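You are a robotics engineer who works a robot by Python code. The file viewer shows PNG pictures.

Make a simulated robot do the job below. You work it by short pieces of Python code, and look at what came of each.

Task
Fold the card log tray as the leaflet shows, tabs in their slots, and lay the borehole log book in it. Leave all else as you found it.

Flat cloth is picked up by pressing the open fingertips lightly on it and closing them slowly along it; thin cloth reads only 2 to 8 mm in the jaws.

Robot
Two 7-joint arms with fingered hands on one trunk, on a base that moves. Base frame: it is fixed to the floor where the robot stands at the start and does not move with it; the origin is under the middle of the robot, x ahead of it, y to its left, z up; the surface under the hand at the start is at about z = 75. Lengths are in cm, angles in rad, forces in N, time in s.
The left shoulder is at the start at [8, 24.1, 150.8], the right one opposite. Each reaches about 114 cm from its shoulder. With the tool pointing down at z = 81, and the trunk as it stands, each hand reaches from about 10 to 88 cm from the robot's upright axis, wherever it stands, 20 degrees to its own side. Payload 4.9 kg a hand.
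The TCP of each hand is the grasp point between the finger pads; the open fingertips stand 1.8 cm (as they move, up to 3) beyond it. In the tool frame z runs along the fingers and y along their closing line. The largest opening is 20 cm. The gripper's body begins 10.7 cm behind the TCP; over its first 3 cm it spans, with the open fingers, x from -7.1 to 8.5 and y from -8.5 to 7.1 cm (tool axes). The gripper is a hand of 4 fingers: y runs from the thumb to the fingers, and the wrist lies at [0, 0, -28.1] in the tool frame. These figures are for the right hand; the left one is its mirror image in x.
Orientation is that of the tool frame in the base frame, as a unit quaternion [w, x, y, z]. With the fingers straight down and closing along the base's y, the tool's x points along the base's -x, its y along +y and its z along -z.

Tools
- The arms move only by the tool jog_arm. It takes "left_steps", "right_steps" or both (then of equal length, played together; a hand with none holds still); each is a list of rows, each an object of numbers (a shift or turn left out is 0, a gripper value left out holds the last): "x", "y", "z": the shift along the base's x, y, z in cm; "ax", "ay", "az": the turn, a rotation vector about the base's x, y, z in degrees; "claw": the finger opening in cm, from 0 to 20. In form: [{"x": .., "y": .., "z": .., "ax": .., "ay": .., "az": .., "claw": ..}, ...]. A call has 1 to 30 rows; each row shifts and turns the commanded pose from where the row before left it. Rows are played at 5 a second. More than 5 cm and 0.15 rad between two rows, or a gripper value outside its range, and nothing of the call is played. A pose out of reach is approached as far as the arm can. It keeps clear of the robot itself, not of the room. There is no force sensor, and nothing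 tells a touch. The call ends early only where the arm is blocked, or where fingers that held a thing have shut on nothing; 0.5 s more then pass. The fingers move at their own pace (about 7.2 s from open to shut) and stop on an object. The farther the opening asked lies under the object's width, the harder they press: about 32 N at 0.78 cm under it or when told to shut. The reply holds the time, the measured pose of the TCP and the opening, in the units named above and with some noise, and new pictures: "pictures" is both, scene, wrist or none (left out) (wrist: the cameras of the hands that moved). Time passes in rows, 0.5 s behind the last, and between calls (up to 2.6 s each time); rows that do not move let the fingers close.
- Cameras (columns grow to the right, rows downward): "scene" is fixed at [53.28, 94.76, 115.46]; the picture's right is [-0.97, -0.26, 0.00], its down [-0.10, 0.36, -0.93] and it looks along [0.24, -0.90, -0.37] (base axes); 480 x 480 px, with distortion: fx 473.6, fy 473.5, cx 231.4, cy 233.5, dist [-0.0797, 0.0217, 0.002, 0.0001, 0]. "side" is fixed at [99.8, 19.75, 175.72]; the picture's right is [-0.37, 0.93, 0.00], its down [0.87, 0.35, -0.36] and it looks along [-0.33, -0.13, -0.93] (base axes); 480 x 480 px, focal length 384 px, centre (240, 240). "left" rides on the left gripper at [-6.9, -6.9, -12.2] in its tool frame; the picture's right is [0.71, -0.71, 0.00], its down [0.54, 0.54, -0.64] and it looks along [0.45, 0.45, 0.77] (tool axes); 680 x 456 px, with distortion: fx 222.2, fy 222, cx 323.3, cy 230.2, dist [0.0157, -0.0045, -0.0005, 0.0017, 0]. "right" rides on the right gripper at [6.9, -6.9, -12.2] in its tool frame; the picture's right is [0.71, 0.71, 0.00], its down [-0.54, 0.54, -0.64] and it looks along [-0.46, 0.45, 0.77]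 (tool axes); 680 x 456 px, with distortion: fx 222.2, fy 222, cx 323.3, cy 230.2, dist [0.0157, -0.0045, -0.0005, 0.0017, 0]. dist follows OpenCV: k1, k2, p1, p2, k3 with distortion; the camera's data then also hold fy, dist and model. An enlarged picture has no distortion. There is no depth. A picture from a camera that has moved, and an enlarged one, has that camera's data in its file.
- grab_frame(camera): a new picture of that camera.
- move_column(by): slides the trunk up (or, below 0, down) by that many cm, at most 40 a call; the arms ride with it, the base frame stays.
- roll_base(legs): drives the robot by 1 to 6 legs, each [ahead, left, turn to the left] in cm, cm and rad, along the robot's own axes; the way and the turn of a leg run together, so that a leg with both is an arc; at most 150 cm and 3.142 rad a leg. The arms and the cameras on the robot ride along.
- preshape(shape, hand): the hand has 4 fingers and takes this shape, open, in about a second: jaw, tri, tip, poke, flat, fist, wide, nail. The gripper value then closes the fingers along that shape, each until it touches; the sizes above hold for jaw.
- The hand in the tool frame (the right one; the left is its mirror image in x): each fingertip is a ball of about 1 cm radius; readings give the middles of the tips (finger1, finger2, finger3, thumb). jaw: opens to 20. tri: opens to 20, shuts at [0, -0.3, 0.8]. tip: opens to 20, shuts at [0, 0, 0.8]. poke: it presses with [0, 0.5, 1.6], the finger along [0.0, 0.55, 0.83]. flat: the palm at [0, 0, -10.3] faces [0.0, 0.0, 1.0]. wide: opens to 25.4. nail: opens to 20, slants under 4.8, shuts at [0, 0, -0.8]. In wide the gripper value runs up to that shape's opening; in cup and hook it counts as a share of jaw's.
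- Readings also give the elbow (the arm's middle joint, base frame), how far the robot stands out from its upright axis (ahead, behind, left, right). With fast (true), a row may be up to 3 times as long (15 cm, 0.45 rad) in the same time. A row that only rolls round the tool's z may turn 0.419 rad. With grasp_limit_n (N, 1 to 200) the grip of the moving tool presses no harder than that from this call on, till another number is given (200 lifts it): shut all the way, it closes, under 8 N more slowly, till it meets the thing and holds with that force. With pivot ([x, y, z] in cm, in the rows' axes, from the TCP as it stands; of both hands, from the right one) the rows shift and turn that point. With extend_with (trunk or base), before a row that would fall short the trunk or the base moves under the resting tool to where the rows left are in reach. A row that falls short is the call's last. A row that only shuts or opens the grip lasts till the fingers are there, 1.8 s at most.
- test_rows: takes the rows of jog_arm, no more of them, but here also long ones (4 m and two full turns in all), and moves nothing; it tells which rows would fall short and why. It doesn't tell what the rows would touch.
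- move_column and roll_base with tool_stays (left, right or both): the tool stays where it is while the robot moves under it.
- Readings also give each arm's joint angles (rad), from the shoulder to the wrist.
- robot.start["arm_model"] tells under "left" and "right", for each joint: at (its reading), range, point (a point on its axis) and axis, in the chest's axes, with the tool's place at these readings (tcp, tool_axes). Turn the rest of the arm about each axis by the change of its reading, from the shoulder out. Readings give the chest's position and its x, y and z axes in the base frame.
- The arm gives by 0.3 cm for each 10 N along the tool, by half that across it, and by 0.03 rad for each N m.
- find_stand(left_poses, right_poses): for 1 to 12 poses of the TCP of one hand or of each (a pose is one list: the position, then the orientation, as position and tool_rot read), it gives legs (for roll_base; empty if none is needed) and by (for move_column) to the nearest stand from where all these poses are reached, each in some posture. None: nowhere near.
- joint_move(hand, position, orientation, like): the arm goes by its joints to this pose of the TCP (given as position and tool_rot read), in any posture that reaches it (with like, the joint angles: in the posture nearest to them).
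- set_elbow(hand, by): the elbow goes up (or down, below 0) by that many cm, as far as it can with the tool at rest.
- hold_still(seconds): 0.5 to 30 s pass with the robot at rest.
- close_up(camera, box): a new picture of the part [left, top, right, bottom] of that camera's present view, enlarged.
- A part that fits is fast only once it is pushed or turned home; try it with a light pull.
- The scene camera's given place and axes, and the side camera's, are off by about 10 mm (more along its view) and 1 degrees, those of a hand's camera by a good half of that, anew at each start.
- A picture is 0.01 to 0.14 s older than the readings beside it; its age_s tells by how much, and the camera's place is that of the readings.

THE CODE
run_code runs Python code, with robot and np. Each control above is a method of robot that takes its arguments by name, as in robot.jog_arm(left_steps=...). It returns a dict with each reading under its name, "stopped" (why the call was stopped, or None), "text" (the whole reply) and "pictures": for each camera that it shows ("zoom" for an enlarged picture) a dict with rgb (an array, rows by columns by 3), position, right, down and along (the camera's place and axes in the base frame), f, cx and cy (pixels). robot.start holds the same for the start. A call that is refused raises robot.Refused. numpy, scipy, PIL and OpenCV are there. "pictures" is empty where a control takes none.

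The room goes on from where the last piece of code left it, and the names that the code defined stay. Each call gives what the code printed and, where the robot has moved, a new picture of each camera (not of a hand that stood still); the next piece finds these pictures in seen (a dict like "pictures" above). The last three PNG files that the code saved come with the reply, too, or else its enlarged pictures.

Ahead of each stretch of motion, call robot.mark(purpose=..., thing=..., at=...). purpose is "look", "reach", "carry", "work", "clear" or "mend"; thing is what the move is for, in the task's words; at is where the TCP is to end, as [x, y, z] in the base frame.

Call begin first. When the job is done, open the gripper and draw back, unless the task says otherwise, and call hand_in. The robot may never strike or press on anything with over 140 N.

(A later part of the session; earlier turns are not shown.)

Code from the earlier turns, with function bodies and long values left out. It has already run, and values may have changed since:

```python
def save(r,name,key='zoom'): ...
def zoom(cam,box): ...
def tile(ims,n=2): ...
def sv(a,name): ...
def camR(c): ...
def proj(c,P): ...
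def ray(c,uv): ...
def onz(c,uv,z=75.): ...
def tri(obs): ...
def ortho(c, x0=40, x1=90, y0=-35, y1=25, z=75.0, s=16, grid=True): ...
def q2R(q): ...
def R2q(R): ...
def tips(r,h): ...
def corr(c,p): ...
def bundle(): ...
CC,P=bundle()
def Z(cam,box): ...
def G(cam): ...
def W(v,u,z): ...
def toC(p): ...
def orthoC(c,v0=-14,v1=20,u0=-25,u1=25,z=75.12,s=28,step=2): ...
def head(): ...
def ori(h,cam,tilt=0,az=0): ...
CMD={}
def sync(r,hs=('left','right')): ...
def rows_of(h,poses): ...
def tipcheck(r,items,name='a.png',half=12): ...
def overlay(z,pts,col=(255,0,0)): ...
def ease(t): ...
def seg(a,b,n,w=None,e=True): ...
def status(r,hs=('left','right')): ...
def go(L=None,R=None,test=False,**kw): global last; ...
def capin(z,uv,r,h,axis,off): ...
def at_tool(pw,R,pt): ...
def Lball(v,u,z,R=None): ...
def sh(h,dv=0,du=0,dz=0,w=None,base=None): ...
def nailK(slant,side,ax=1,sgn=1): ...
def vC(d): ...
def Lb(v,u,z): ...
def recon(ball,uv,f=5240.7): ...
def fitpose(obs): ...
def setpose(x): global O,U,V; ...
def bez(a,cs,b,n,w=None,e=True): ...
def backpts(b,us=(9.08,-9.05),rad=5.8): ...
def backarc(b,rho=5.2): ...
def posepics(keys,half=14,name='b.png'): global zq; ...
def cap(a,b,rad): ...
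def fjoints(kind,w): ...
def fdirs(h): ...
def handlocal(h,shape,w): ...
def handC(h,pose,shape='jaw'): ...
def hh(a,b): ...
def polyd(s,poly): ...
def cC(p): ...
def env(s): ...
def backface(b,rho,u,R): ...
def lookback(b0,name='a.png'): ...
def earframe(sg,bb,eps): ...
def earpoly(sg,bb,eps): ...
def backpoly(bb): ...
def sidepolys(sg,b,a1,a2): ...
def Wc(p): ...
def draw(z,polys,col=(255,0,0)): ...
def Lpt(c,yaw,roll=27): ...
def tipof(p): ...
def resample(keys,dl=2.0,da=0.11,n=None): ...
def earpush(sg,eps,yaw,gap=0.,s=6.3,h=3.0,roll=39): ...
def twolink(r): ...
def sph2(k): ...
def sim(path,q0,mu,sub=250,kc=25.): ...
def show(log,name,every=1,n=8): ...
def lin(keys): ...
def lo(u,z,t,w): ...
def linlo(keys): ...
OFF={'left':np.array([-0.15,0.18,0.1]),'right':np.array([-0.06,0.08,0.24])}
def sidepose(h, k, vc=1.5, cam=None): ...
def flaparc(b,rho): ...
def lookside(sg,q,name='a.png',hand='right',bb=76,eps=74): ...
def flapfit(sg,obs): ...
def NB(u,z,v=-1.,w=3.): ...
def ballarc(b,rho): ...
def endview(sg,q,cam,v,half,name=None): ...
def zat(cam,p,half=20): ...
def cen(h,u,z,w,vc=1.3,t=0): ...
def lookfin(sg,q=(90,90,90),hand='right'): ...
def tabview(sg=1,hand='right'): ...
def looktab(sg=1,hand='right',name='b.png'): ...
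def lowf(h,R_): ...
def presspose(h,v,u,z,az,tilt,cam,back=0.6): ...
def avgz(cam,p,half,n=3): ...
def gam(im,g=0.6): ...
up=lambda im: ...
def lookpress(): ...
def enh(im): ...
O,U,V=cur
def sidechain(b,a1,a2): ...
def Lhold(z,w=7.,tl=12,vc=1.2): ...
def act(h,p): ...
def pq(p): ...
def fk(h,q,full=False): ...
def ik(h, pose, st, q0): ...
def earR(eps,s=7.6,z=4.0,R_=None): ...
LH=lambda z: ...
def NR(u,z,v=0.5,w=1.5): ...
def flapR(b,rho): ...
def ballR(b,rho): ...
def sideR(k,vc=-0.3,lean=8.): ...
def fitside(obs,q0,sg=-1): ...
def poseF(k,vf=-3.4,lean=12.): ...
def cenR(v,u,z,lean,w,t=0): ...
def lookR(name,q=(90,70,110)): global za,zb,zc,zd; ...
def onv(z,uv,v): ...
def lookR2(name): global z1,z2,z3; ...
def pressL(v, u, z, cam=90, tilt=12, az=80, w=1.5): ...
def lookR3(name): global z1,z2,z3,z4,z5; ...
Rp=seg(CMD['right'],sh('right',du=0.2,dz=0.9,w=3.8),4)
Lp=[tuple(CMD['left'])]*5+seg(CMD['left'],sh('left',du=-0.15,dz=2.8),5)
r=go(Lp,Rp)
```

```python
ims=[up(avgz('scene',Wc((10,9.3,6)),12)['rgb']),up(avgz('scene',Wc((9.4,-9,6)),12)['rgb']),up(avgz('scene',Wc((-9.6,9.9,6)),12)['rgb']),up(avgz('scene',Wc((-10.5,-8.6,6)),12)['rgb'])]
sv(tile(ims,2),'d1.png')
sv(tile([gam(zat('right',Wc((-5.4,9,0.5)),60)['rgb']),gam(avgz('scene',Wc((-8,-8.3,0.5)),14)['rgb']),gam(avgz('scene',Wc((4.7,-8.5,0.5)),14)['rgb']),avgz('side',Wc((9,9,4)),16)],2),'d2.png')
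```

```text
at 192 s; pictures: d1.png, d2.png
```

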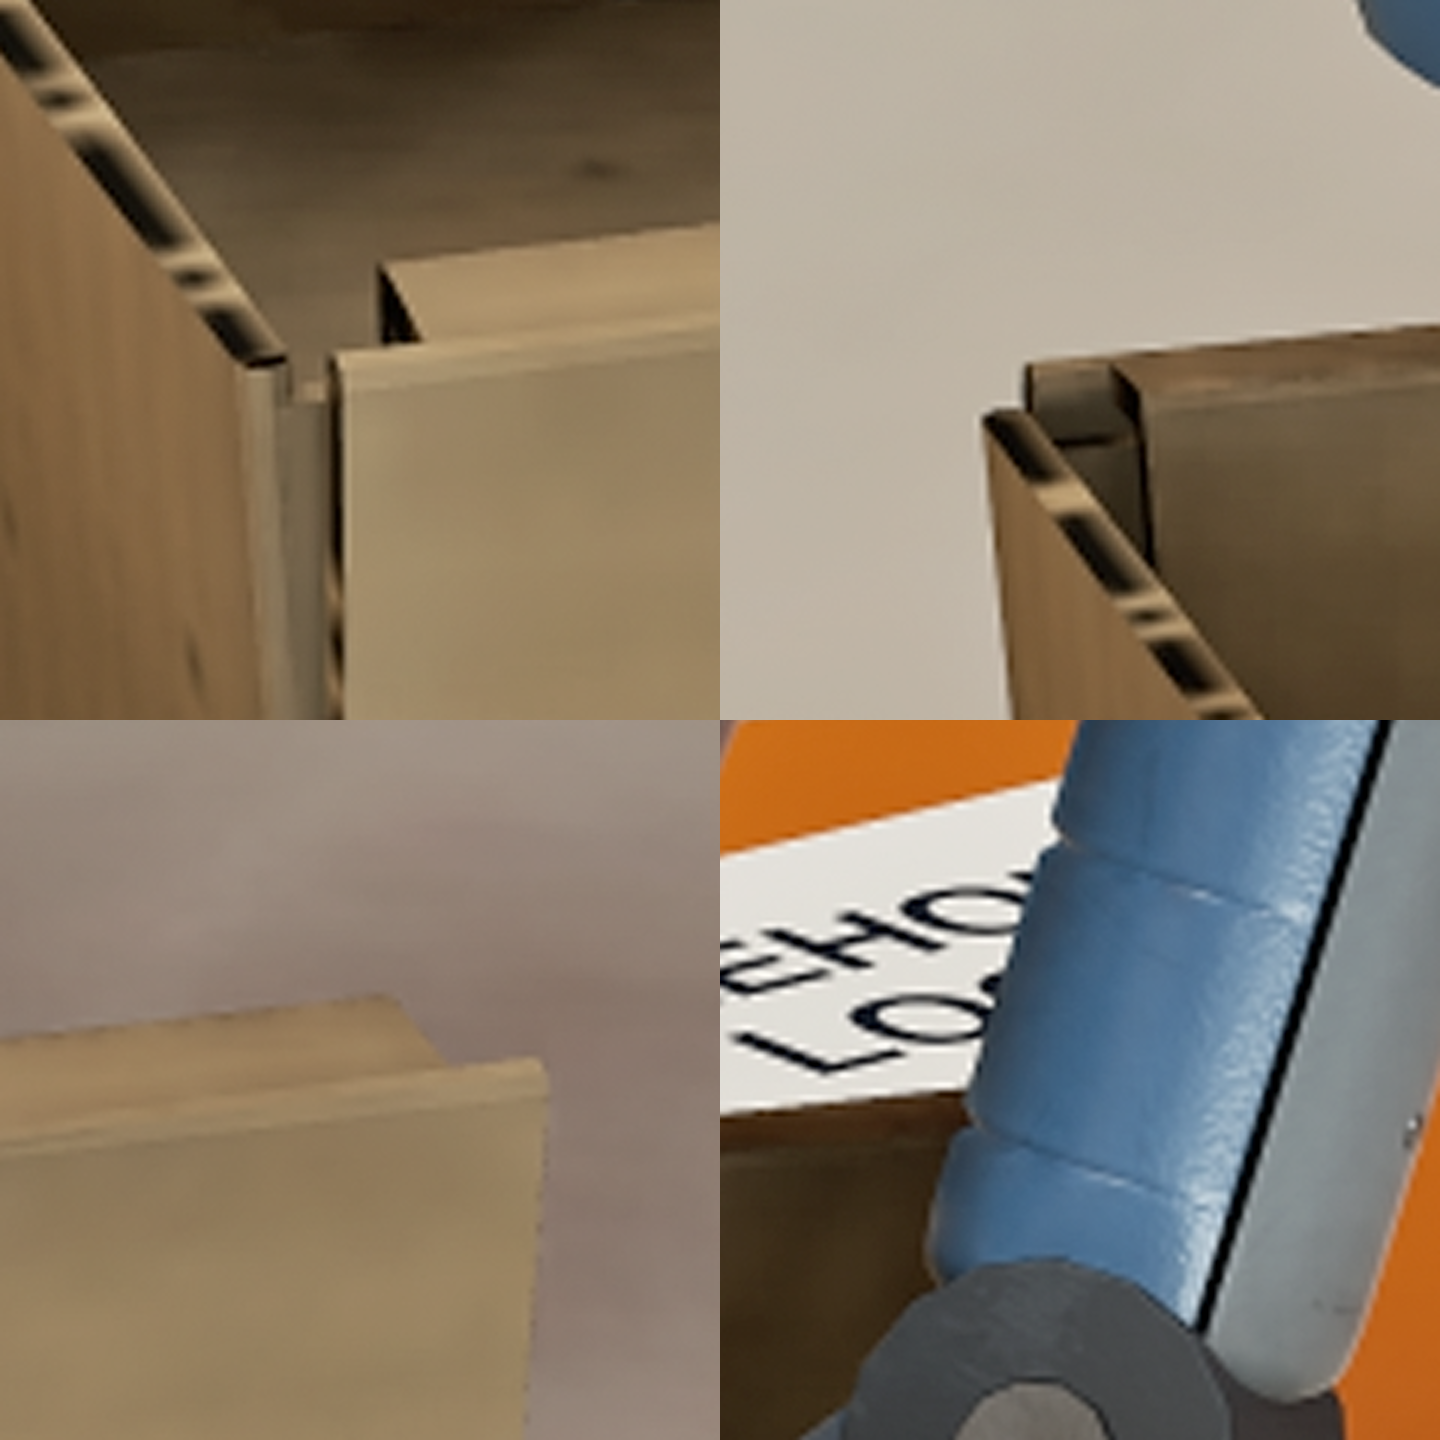

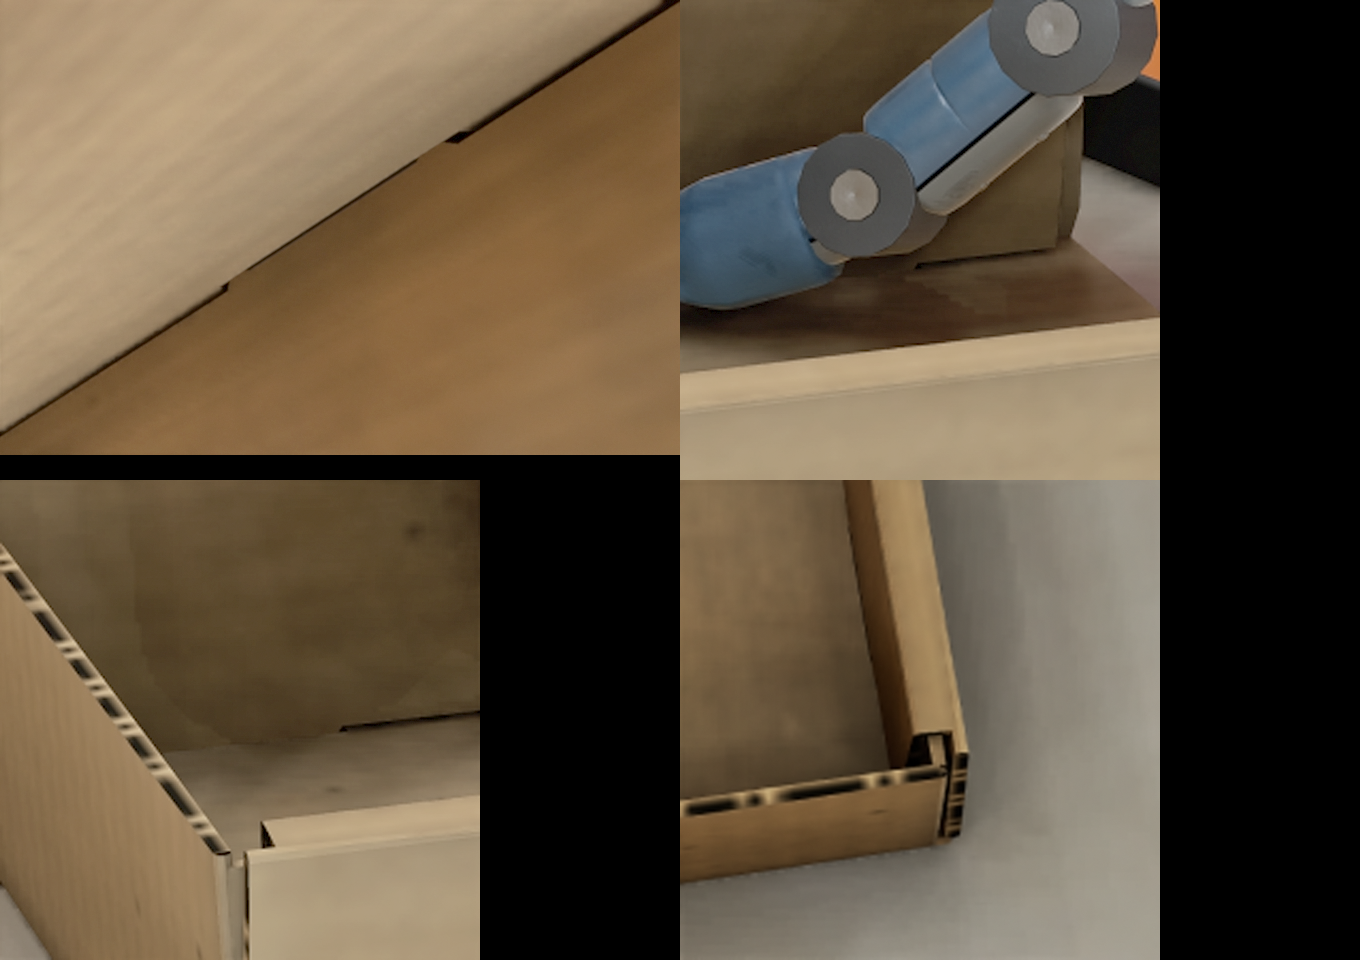

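View /workdir/runs/start0/d1.png

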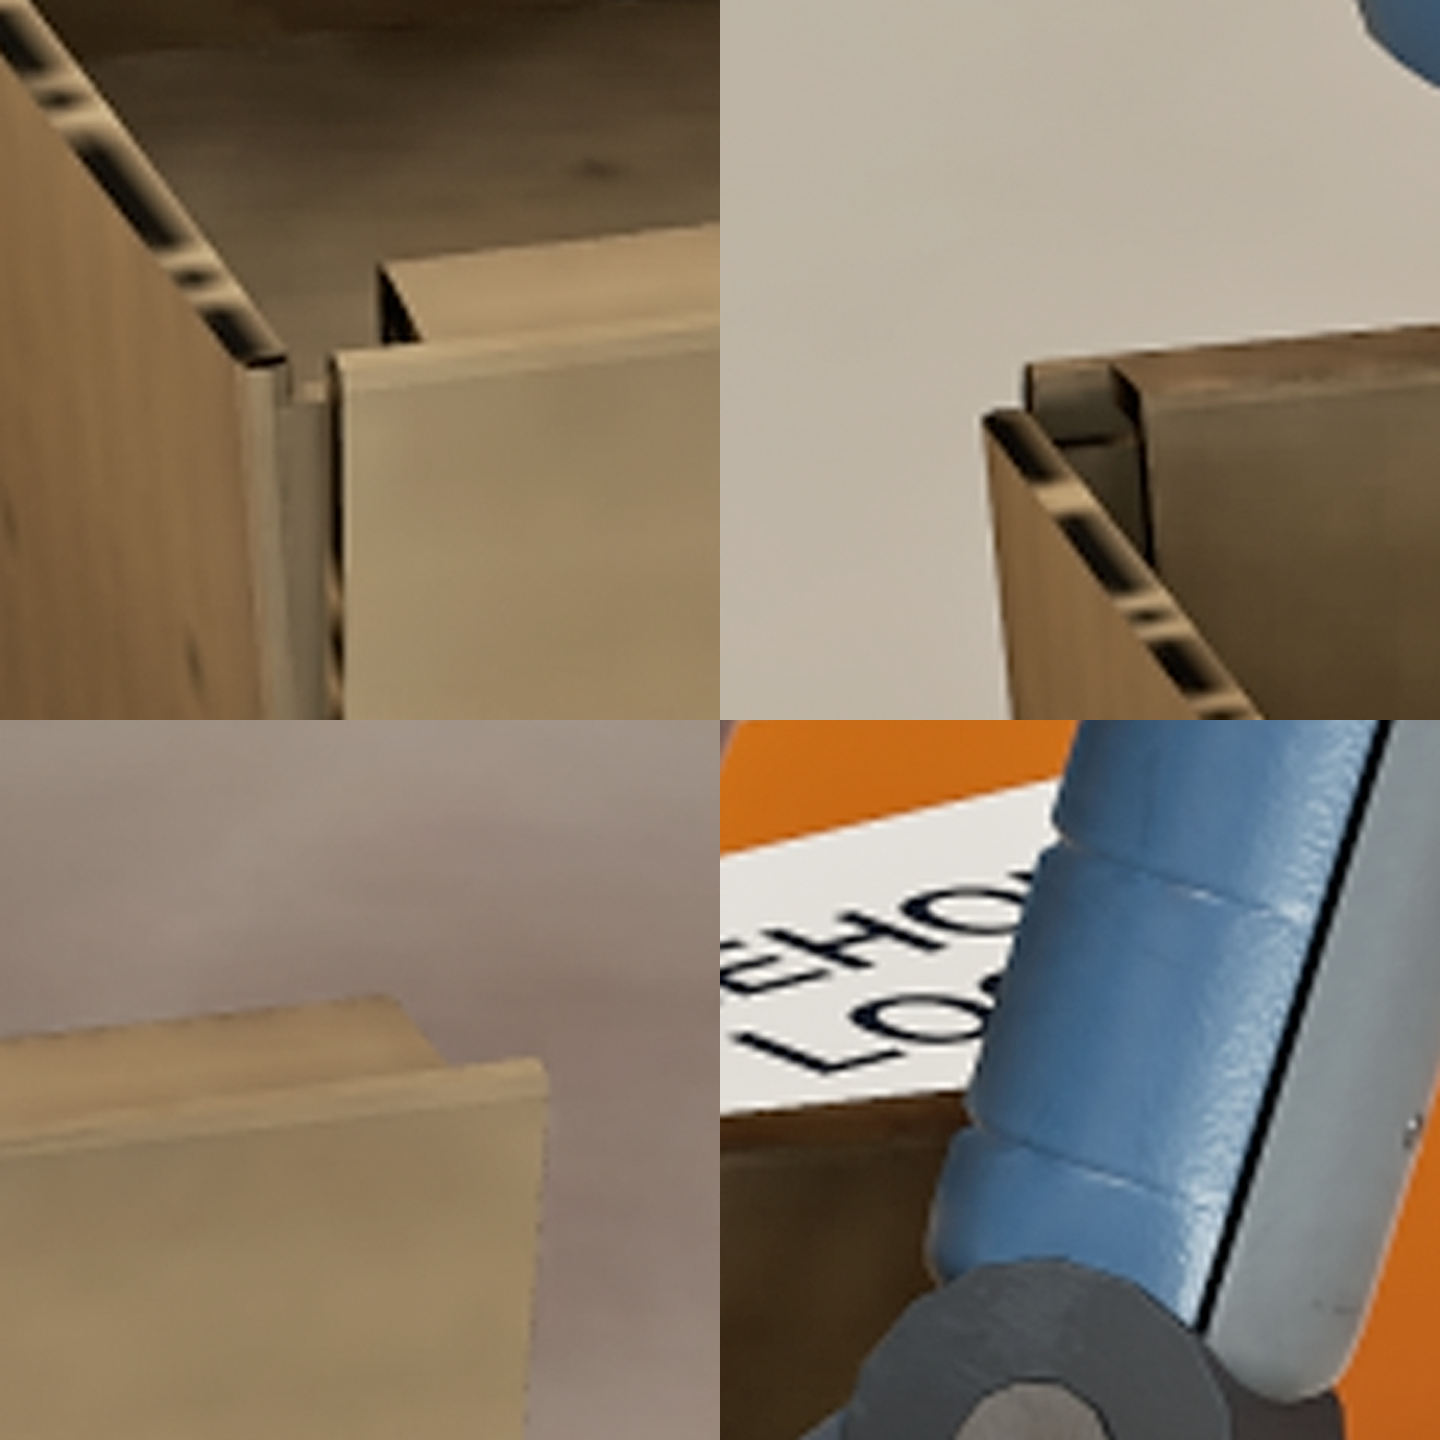

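```python
pts={'a':('scene',(10.2,9.49,0.1)),'b':('scene',(-10.2,9.49,0.1)),'c':('side',(10.29,9.4,0.1)),'d':('side',(10.29,-9.4,0.1)),'e':('right',(-10.2,-9.35,0.16)),'f':('scene',(-10.2,-9.21,0.28))}
zq={};ims=[]
for k,(cam,p) in pts.items():
    z=avgz(cam,Wc(p),30 if cam=='right' else 12); zq[k]=z; ims.append(overlay(z,[Wc(p)])); print(k,proj(z,Wc(p)))
sv(tile(ims,3),'d3.png')
```

```text
a [[253.5 242.3]]
b [[249.75 251.45]]
c [[250.64 251.81]]
d [[249.22 247.58]]
e [[345.63 230.89]]
f [[252.08 246.31]]
at 192 s; pictures: none, as the robot has not moved
```

View /workdir/runs/start0/d3.png

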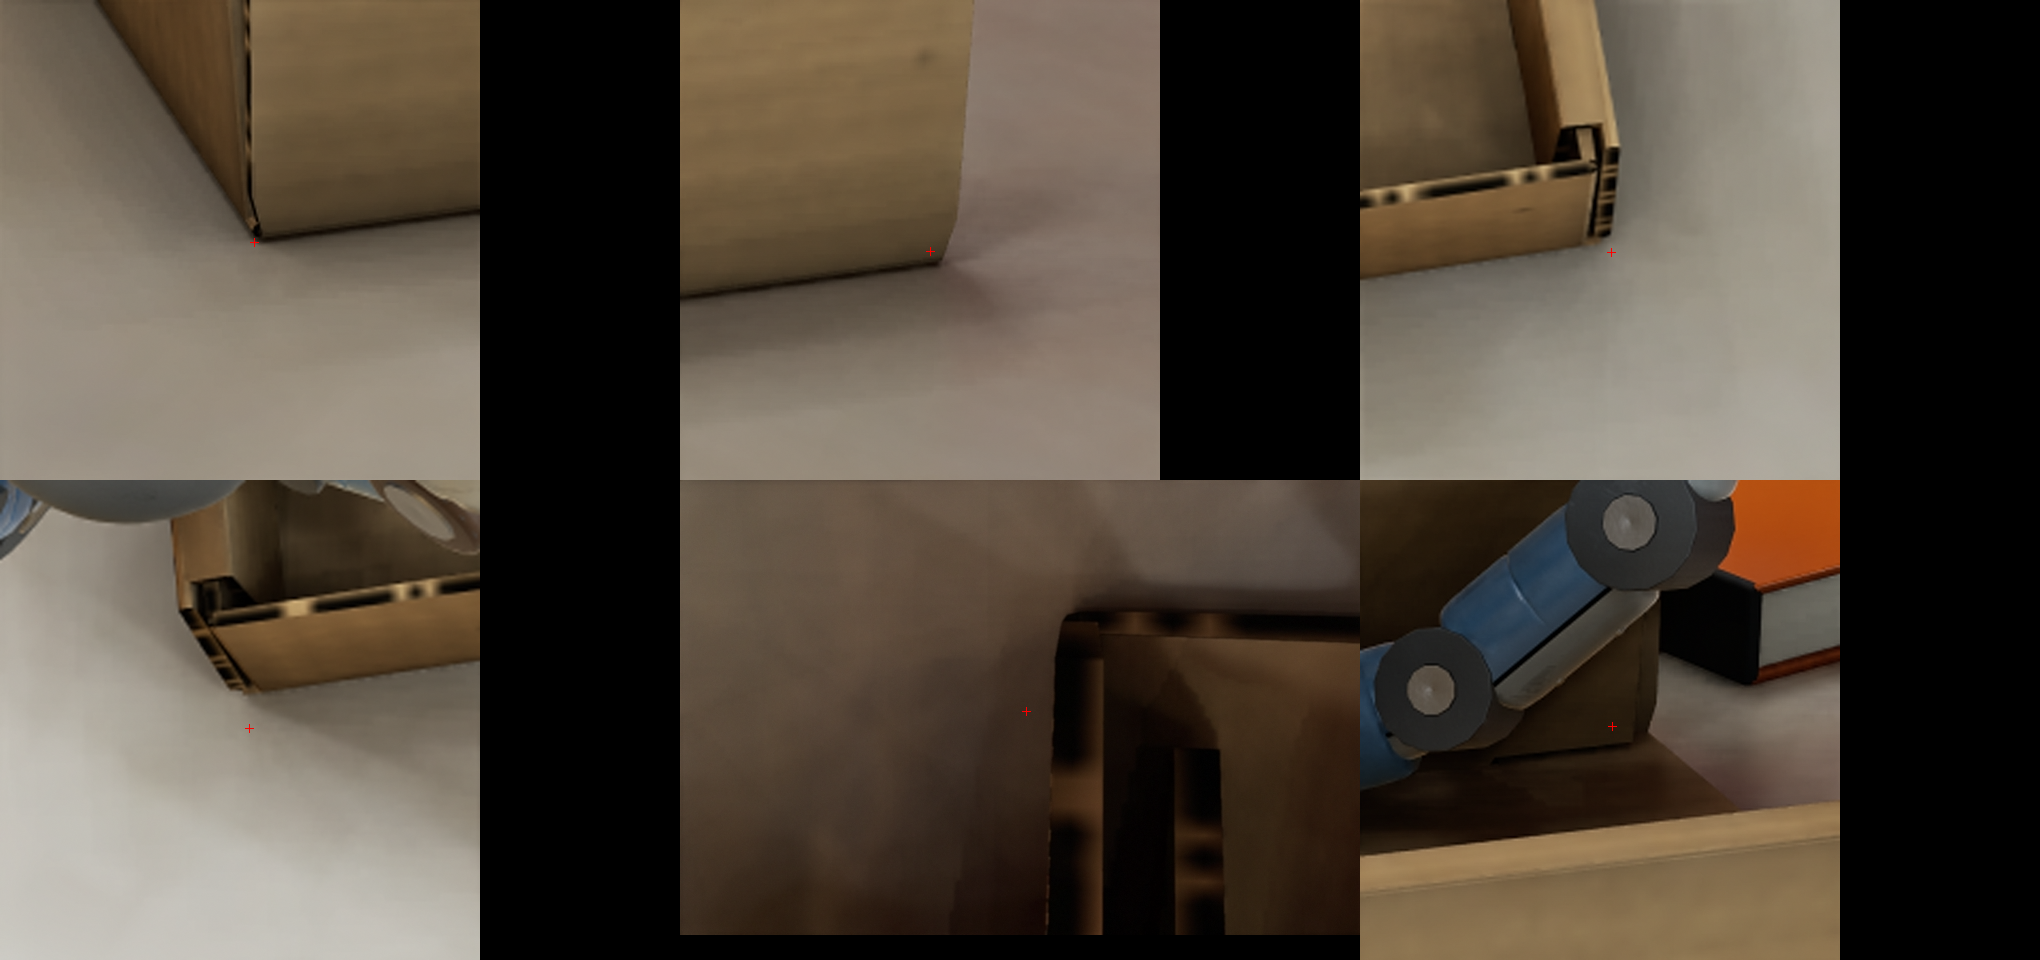

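```python
x=fitpose([(zq[k],pts[k][1],uv) for k,uv in dict(a=(260,237),b=(262,262),c=(240,241),d=(243,211),f=(289,253)).items()]); setpose(x)
print(proj(zq['e'],Wc(pts['e'][1])),O,head())
for w in (7,11.4,12.5,15.9,17,18,20): print(w,np.round(fjoints('jaw',w),2).tolist())
print('spread',np.round(fjoints('spread',12),2).tolist())
bk=np.array([cC(P[k]) for k in('kA','kB','kC','kD')]); print(bk.round(2))
polys=sidepolys(1,88,88,93)+sidepolys(-1,88,88,93)+[backpoly(86),list(bk)]
sv(tile([draw(zat('side',Wc((-5,-8,0)),90),polys),draw(zat('scene',Wc((-3,-5,2)),75),polys),draw(G('right'),polys),draw(G('left'),polys)],2),'d4.png')
```

```text
shift [-0.34  0.12] turn -1.2996966682343205 res [-0.07  0.61  7.1  -1.98  2.72  4.75 -4.1   5.77  2.15 -3.22]
[[402.75 137.64]] [69.7  -0.99 75.12] 30.021698810638416
7 [[5.6, -11.0], [8.07, -4.99], [5.84, -1.37], [4.5, 0.8]]
11.4 [[5.6, -11.0], [9.13, -5.54], [7.61, -1.58], [6.7, 0.8]]
12.5 [[5.6, -11.0], [9.32, -5.67], [8.03, -1.63], [7.25, 0.8]]
15.9 [[5.6, -11.0], [9.69, -5.95], [9.23, -1.73], [8.95, 0.8]]
17 [[5.6, -11.0], [9.75, -6.0], [9.59, -1.75], [9.5, 0.8]]
18 [[5.6, -11.0], [9.5, -5.86], [9.96, -1.75], [10.0, 0.8]]
20 [[5.6, -11.0], [9.0, -5.6], [10.7, -1.75], [11.0, 0.8]]
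spread [[5.6, -11.0], [9.9, -6.2], [12.9, -3.2], [14.7, -1.3]]
[[-18.5  -30.07   1.76]
 [-23.7  -15.01   1.76]
 [-12.94 -11.33   1.76]
 [ -7.73 -26.41   1.76]]
at 192 s; pictures: d4.png
```

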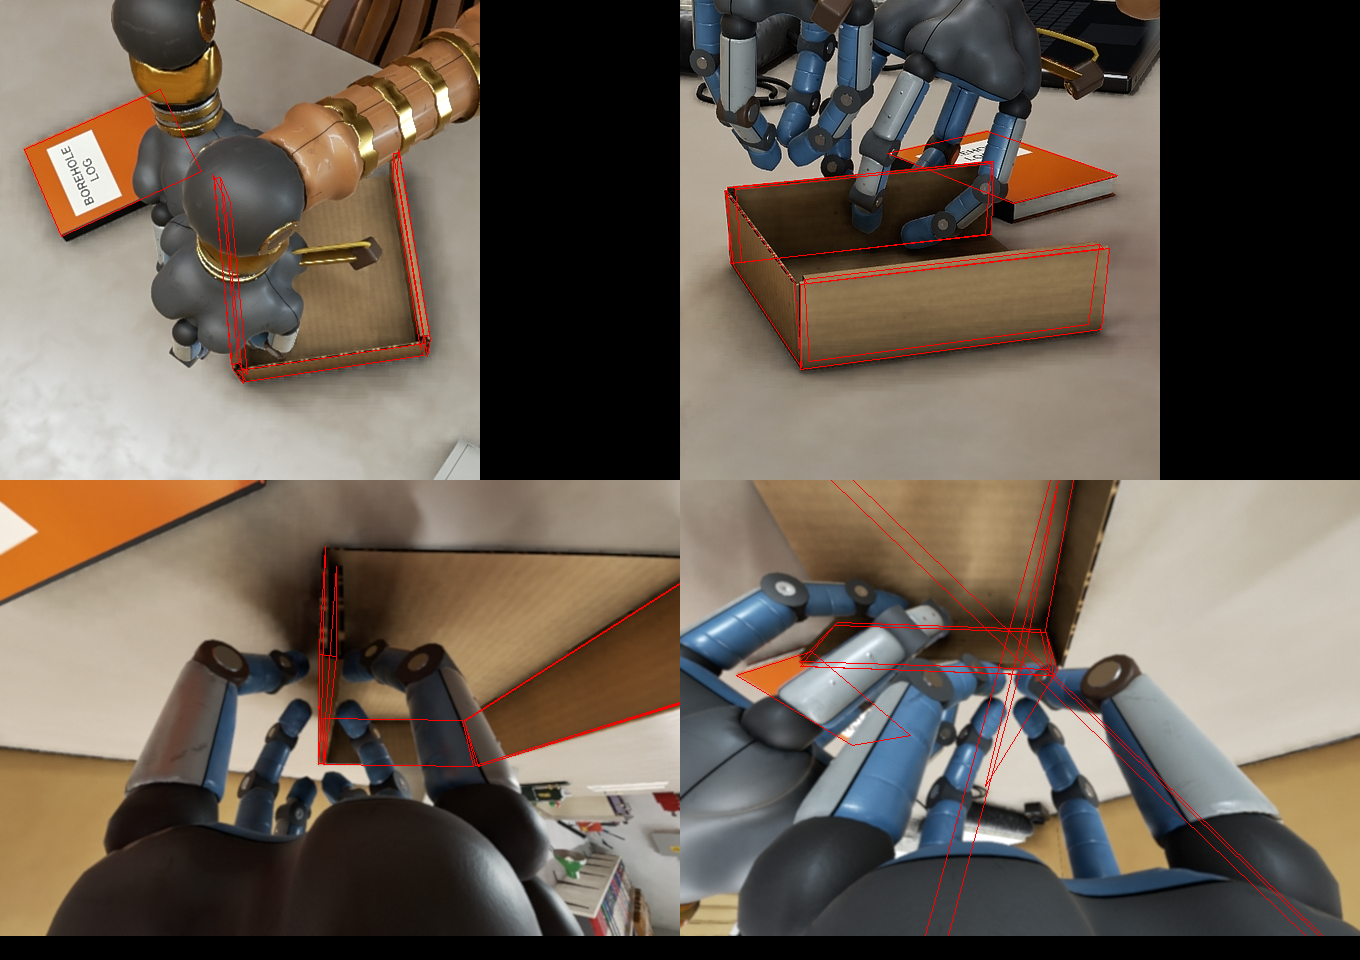

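```python
OFF['left']=np.array([-0.17,0.3,0.17])
pL=lambda z,u=8.85:pressL(0.5,u,z,90,5,235)
Lp=resample([tuple(CMD['left']),(Wc((4.6,-1,10.2)),ori('left',90,4,90),1.5),pL(7.7,8.3),pL(6.9)],2.0)
aR=handC('right',(np.array(r['right_position']),q2R(r['right_tool_rot']),3.8))
cl=[(hh(handC('left',act('left',p)),aR)[0],float(min(polyd(handC('left',act('left',p)),q).min() for q in polys[:7]).round(2)),env(handC('left',act('left',p)))['leaf']) for p in Lp]; print(cl)
t=robot.test_rows(left_steps=rows_of('left',Lp))['text']; print(t[:60])
if t.startswith('every row') and min(c[0] for c in cl)>1 and min(c[1] for c in cl)>0.4 and min(c[2] for c in cl)>3:
    robot.mark(purpose='reach',thing='spine of the left wall of the card log tray',at=[float(x) for x in Lp[-1][0]])
    r=go(Lp,None)
    def lookL(name):
        sv(tile([up(avgz('scene',Wc((10,9.3,6)),12)['rgb'])[120:600,:680],avgz('scene',Wc((0.5,9.2,6.5)),16),gam(zat('right',Wc((-5.4,8.7,0.5)),60)['rgb']),zat('right',Wc((0.5,9,6.5)),30),zat('left',Wc((0.5,9,6.5)),40),zat('side',Wc((6,9,6)),24)],3),name)
    lookL('d5.png')
```

```text
[(1.16, 2.05, 16.0), (0.99, 2.32, 15.5), (0.55, 2.91, 15.0), (0.34, 3.96, 14.7), (0.22, 4.53, 14.8), (-0.01, 5.28, 15.2), (0.8, 4.93, 16.1), (1.39, 3.29, 17.1), (2.25, 2.12, 17.9), (2.99, 1.53, 18.2), (3.55, 0.73, 17.9)]
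every row is in reach
left fingertips at the last pose, as n
at 192 s; pictures: scene, side
```

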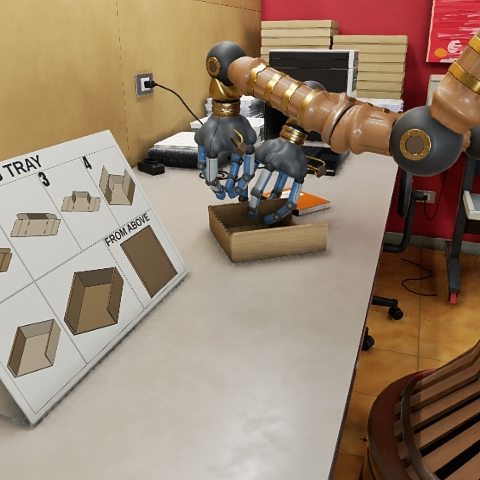

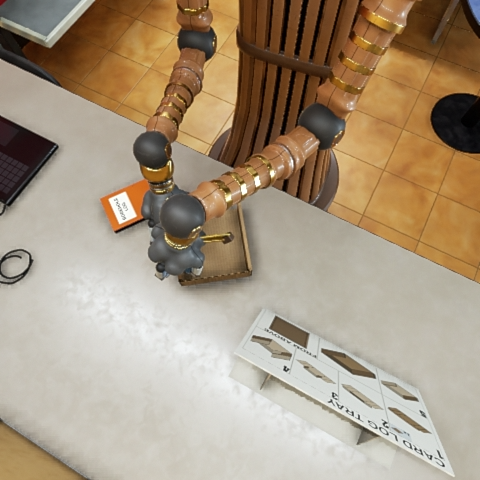

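View /workdir/runs/start0/d5.png

```text
The path /workdir/runs/start0/d5.png does not exist. Please provide a valid path.
```

```python
pL=lambda z,u=8.85:pressL(1.5,u,z,90,5,235)
Lp=resample([tuple(CMD['left']),(Wc((7.0,-2,10.2)),ori('left',90,9,80),1.5),(Wc((4.6,4,10.1)),ori('left',90,2,120),1.5),pL(7.6,8.4),pL(6.9)],2.0)
cl=[(hh(handC('left',act('left',p)),aR)[0],float(min(polyd(handC('left',act('left',p)),q).min() for q in polys[:7]).round(2)),env(handC('left',act('left',p)))['leaf']) for p in Lp]; print(cl)
def lookL(name):
    sv(tile([up(avgz('scene',Wc((10,9.3,6)),12)['rgb'])[120:600,:680],avgz('scene',Wc((1.5,9.2,6.5)),16),gam(zat('right',Wc((-5.4,8.7,0.5)),60)['rgb']),zat('right',Wc((1.5,9,6.5)),30),zat('left',Wc((1.5,9,6.5)),40),zat('side',Wc((6,9,6)),24)],3),name)
t=robot.test_rows(left_steps=rows_of('left',Lp))['text']; print(t[:60])
if t.startswith('every row') and min(c[0] for c in cl)>1 and min(c[1] for c in cl)>0.4 and min(c[2] for c in cl)>3:
    robot.mark(purpose='reach',thing='spine of the left wall of the card log tray',at=[float(x) for x in Lp[-1][0]])
    r=go(Lp,None)
    lookL('d5.png')
```

```text
[(1.45, 2.04, 15.6), (1.72, 2.35, 14.6), (1.92, 2.59, 13.7), (2.14, 2.73, 12.9), (2.04, 2.95, 12.6), (2.15, 3.36, 12.8), (2.61, 4.05, 13.6), (3.2, 3.11, 14.8), (3.19, 2.13, 16.3), (3.34, 1.49, 17.2), (3.79, 0.73, 17.0)]
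every row is in reach
left fingertips at the last pose, as n
t 198.5 stopped: None
left card [ 1.4   7.54 83.42] err vuz [-0.17  0.49 -0.01] rot err [ 0.03 -0.12  0.25] w 1.51
   tips tool [[-1.81, 0.03, 0.89], [-0.02, 1.69, 0.82], [1.69, 0.03, 0.84], [-0.03, -1.86, 0.77]] 
   tips card [[0.14, 8.85, 7.7], [0.25, 6.41, 7.61], [2.63, 6.39, 7.71], [2.73, 8.93, 7.97]] 
   q [0.623, 1.012, -1.827, 1.861, 0.932, -1.597, -0.503] elbow [53.09, 42.79, 116.59]
at 199 s; pictures: scene, left, side
```

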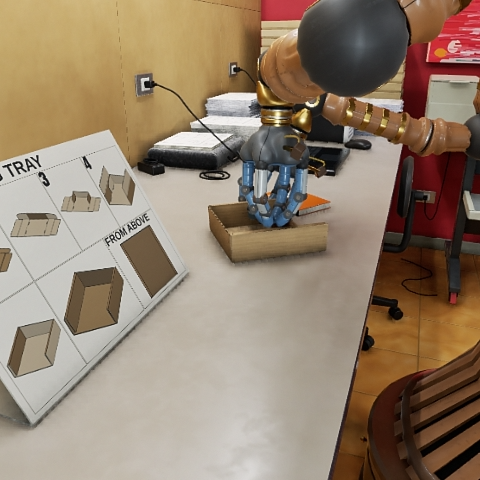

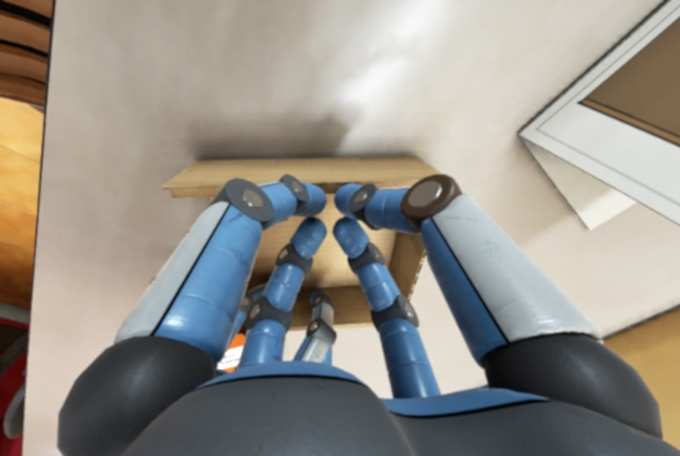

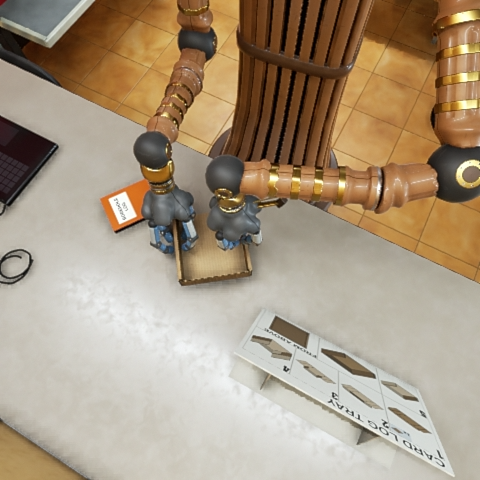

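View /workdir/runs/start0/d5.png

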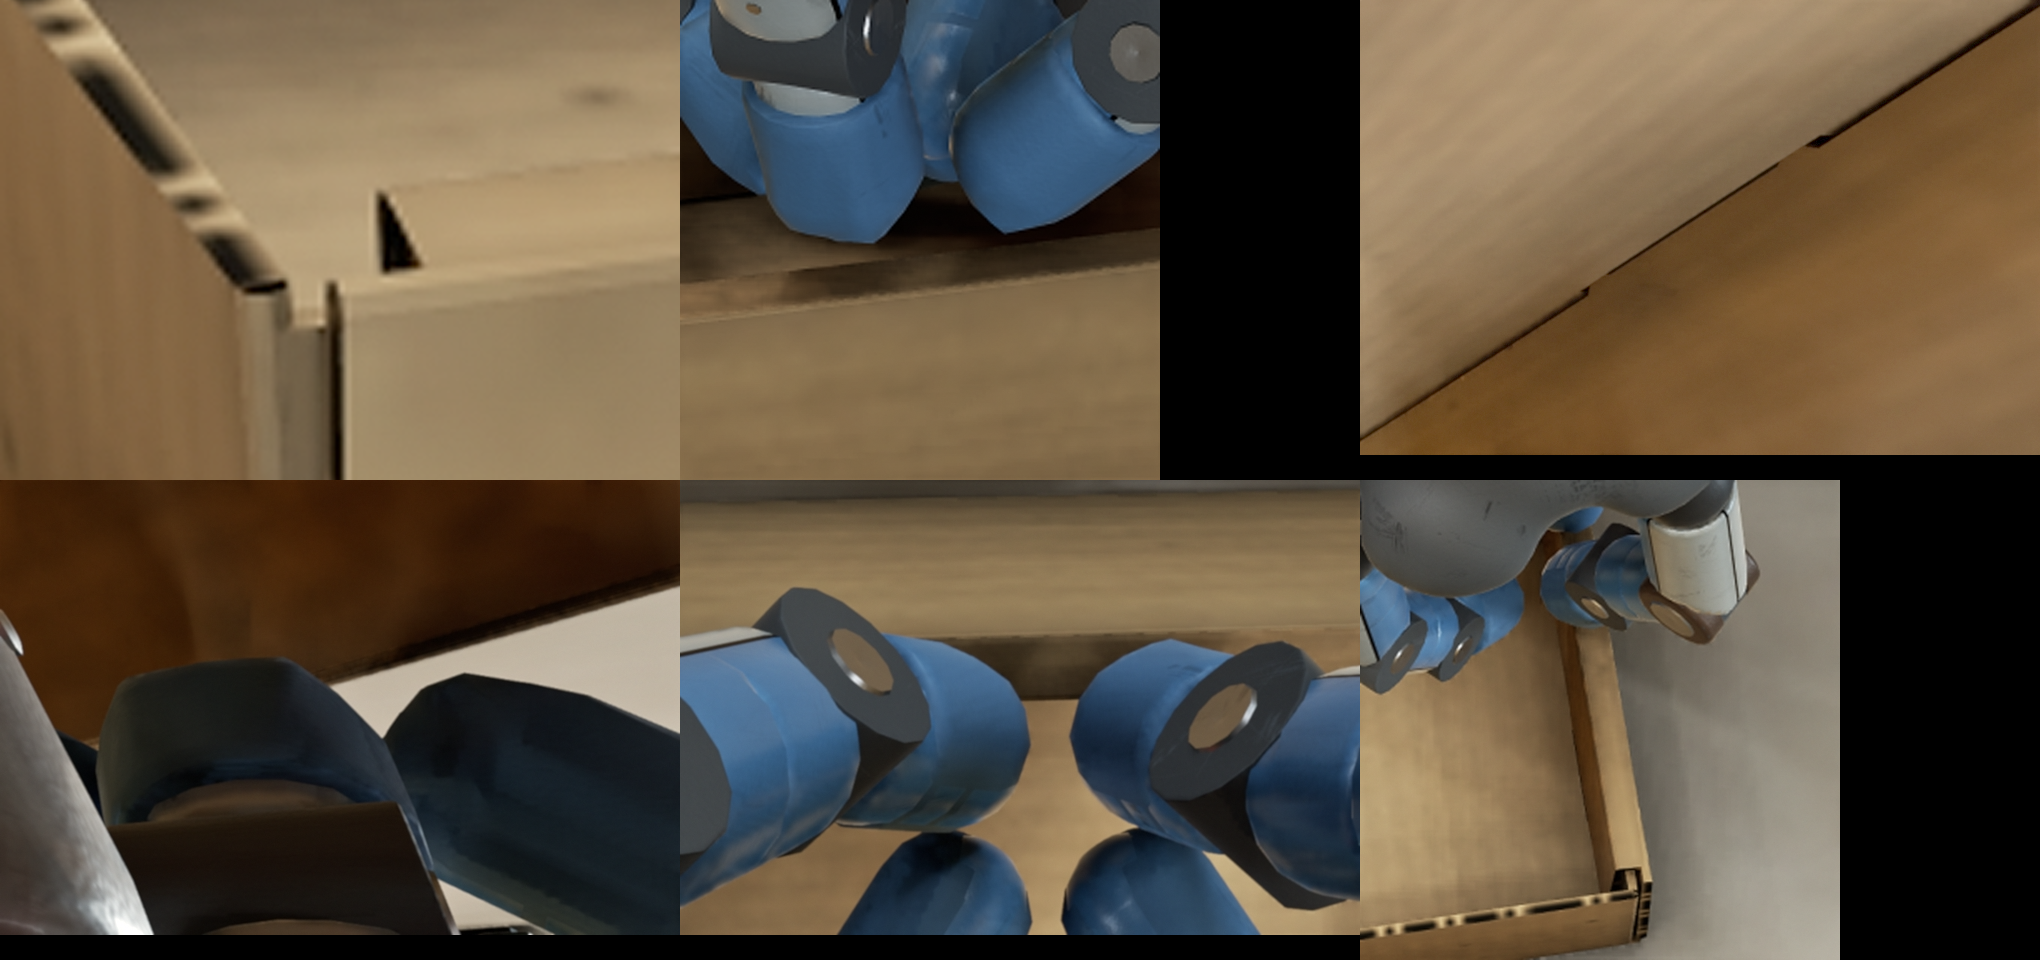

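```python
Lp=[pL(z,u) for z,u in ((6.6,8.72),(6.3,8.65),(5.95,8.58),(5.6,8.5),(5.25,8.45))]; Lp+=[Lp[-1]]*4
robot.mark(purpose='work',thing='press the left tabs home in their slots',at=[float(x) for x in pL(6.2,8.7)[0]])
r=go(Lp,None)
lookL('d6.png')
```

```text
t 200.6 stopped: None
left card [ 1.46  7.04 82.72] err vuz [-0.11  0.39  0.94] rot err [ 1.2  -0.05  0.49] w 1.36
   tips tool [[-1.57, 0.09, 0.77], [-0.02, 1.69, 0.82], [1.69, 0.03, 0.84], [0.01, -1.79, 0.78]] 
   tips card [[0.33, 8.14, 7.13], [0.32, 5.93, 6.88], [2.7, 5.91, 7.0], [2.77, 8.37, 7.28]] 
   q [0.593, 1.007, -1.822, 1.822, 0.927, -1.602, -0.501] elbow [53.65, 41.93, 116.26]
at 201 s; pictures: scene, left, side
```

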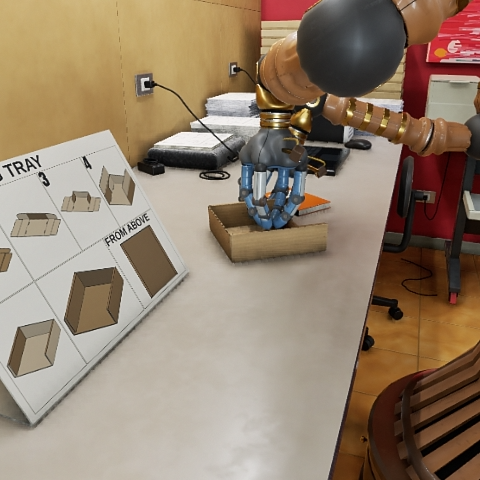

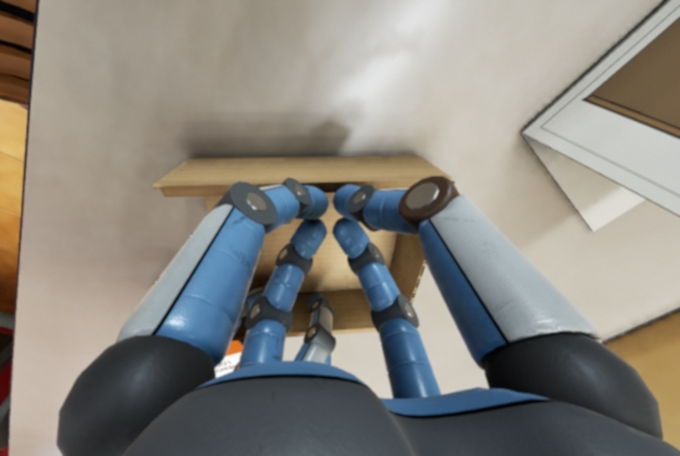

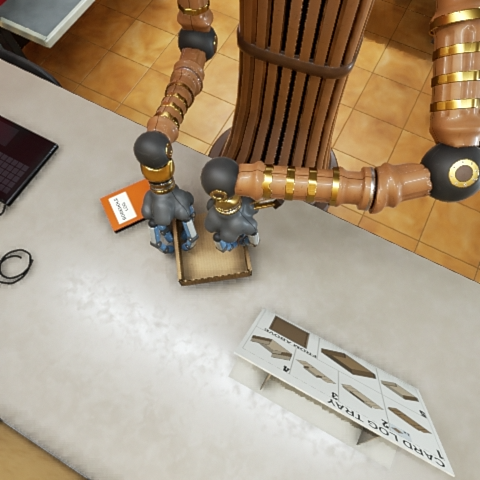

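View /workdir/runs/start0/d6.png

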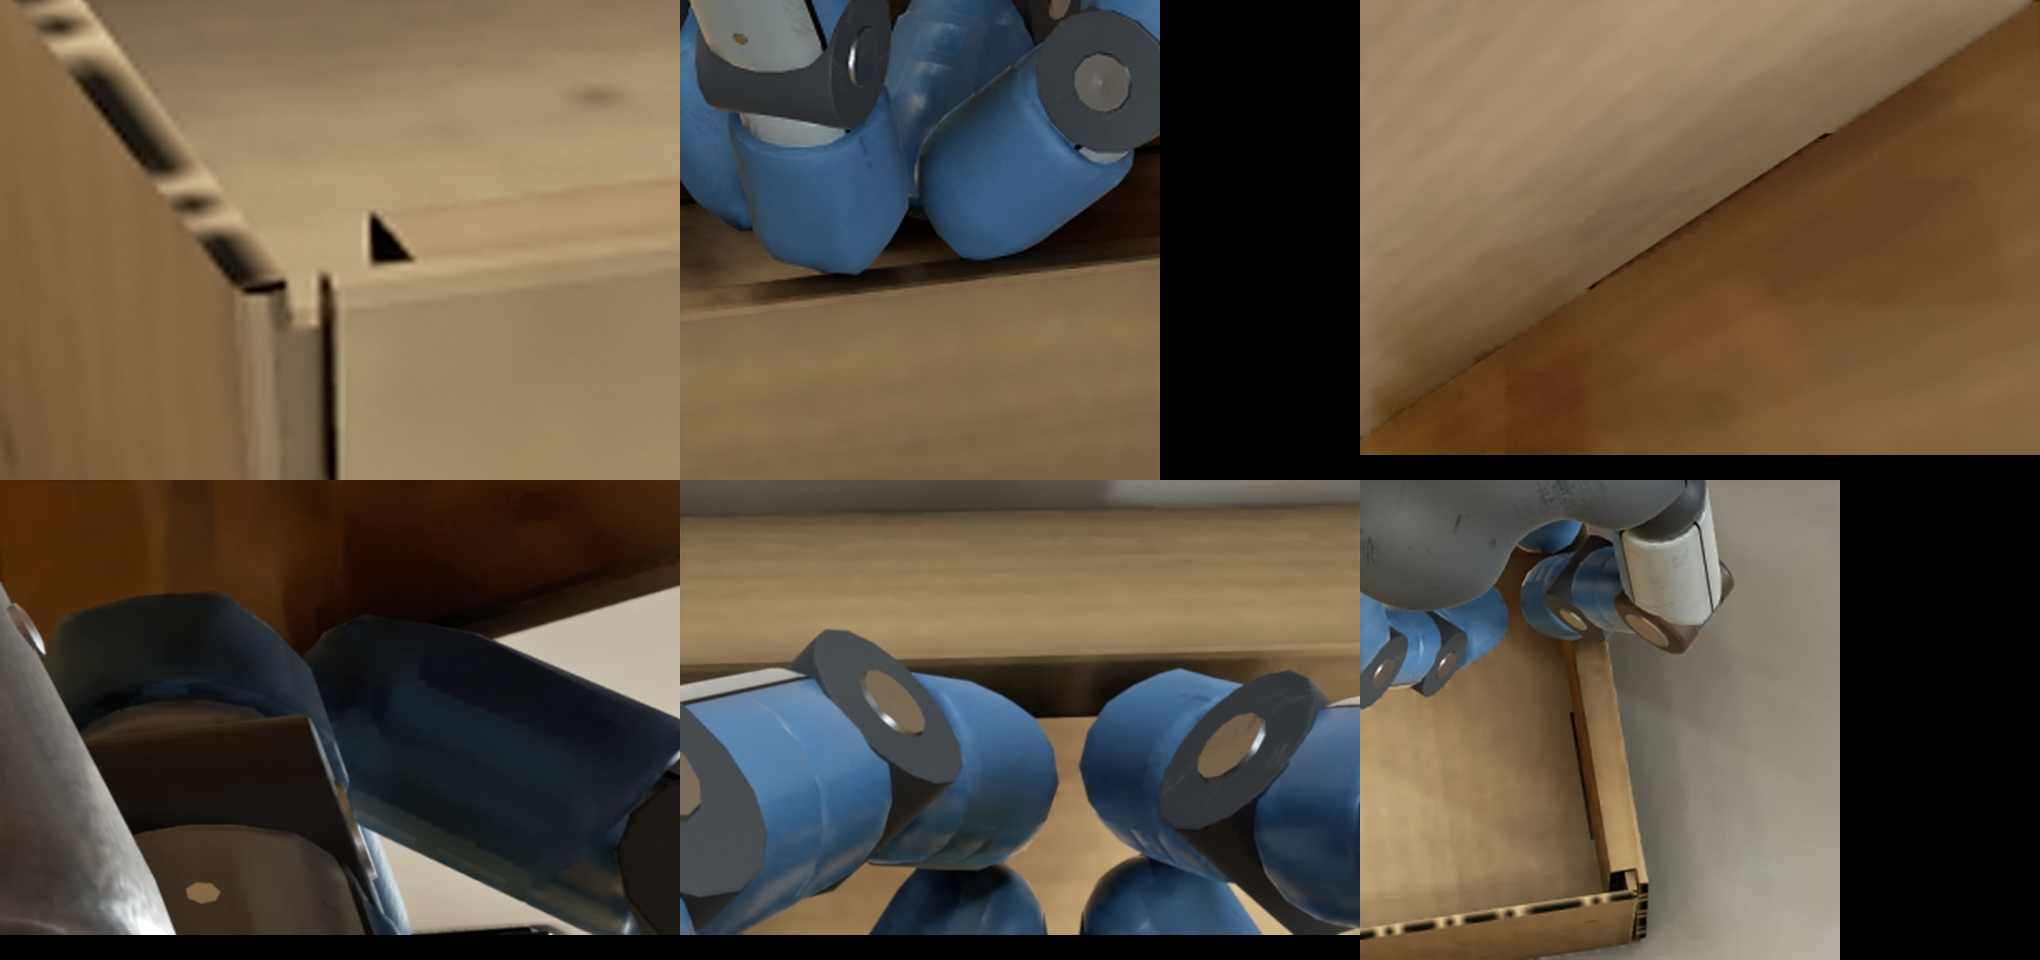

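```python
aR=handC('right',(np.array(r['right_position']),q2R(r['right_tool_rot']),3.8))
cl=[float(min(polyd(aR+[0,0,dz,0,0],q).min() for q in sidepolys(-1,88,88,93)).round(2)) for dz in range(0,10)]; print(cl)
if min(cl)>0.2:
    robot.mark(purpose='clear',thing='card log tray',at=[float(x) for x in np.array(r['right_position'])+[0,0,10]])
    r=robot.move_column(by=10); last=r
    for h in CMD: CMD[h][0]=CMD[h][0]+[0,0,10.]
    print(r['stopped'],r['time_s'],r['chest position']); status(r)
    sv(tile([up(avgz('scene',Wc((10,9.3,6)),12)['rgb'])[120:600,:680],up(avgz('scene',Wc((10,-9.3,6)),12)['rgb'])[120:600,:680],gam(zat('right',Wc((-5.4,8.7,0.5)),45)['rgb']),zat('scene',Wc((0,0,3)),70)],2),'d7.png')
```

```text
[0.33, 0.3, 0.26, 0.37, 0.34, 0.6, 1.13, 1.81, 2.68, 3.62]
None 202.4 [13.24, 0.03, 150.86]
left card [ 1.57  7.04 91.76] err vuz [-0.01  0.39 -0.02] rot err [ 0.03 -0.12  0.25] w 1.37
   tips tool [[-1.83, -0.04, 0.95], [-0.02, 1.69, 0.82], [1.69, 0.03, 0.84], [-0.03, -1.82, 0.95]] 
   tips card [[0.34, 8.42, 15.99], [0.41, 5.91, 15.95], [2.79, 5.89, 16.05], [2.87, 8.41, 16.12]] 
   q [0.606, 0.998, -1.838, 1.819, 0.918, -1.571, -0.513] elbow [53.24, 42.37, 125.79]
right card [-1.5  -9.01 88.27] err vuz [ 0.06 -0.09  0.02] rot err [-0.08  0.02  0.01] w 3.79
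   tips tool [[2.9, 0.06, 0.75], [-0.05, 2.9, 0.77], [-2.82, -0.04, 0.76], [0.0, -2.83, 0.87]] 
   tips card [[-3.05, -6.96, 11.89], [0.67, -6.95, 13.6], [0.65, -10.99, 13.56], [-2.9, -11.05, 11.79]] 
   q [-0.08, -0.056, -0.11, 1.918, 0.141, -1.449, -1.129] elbow [22.08, -23.69, 105.98]
at 202 s; pictures: scene, right, left, side, d7.png
```

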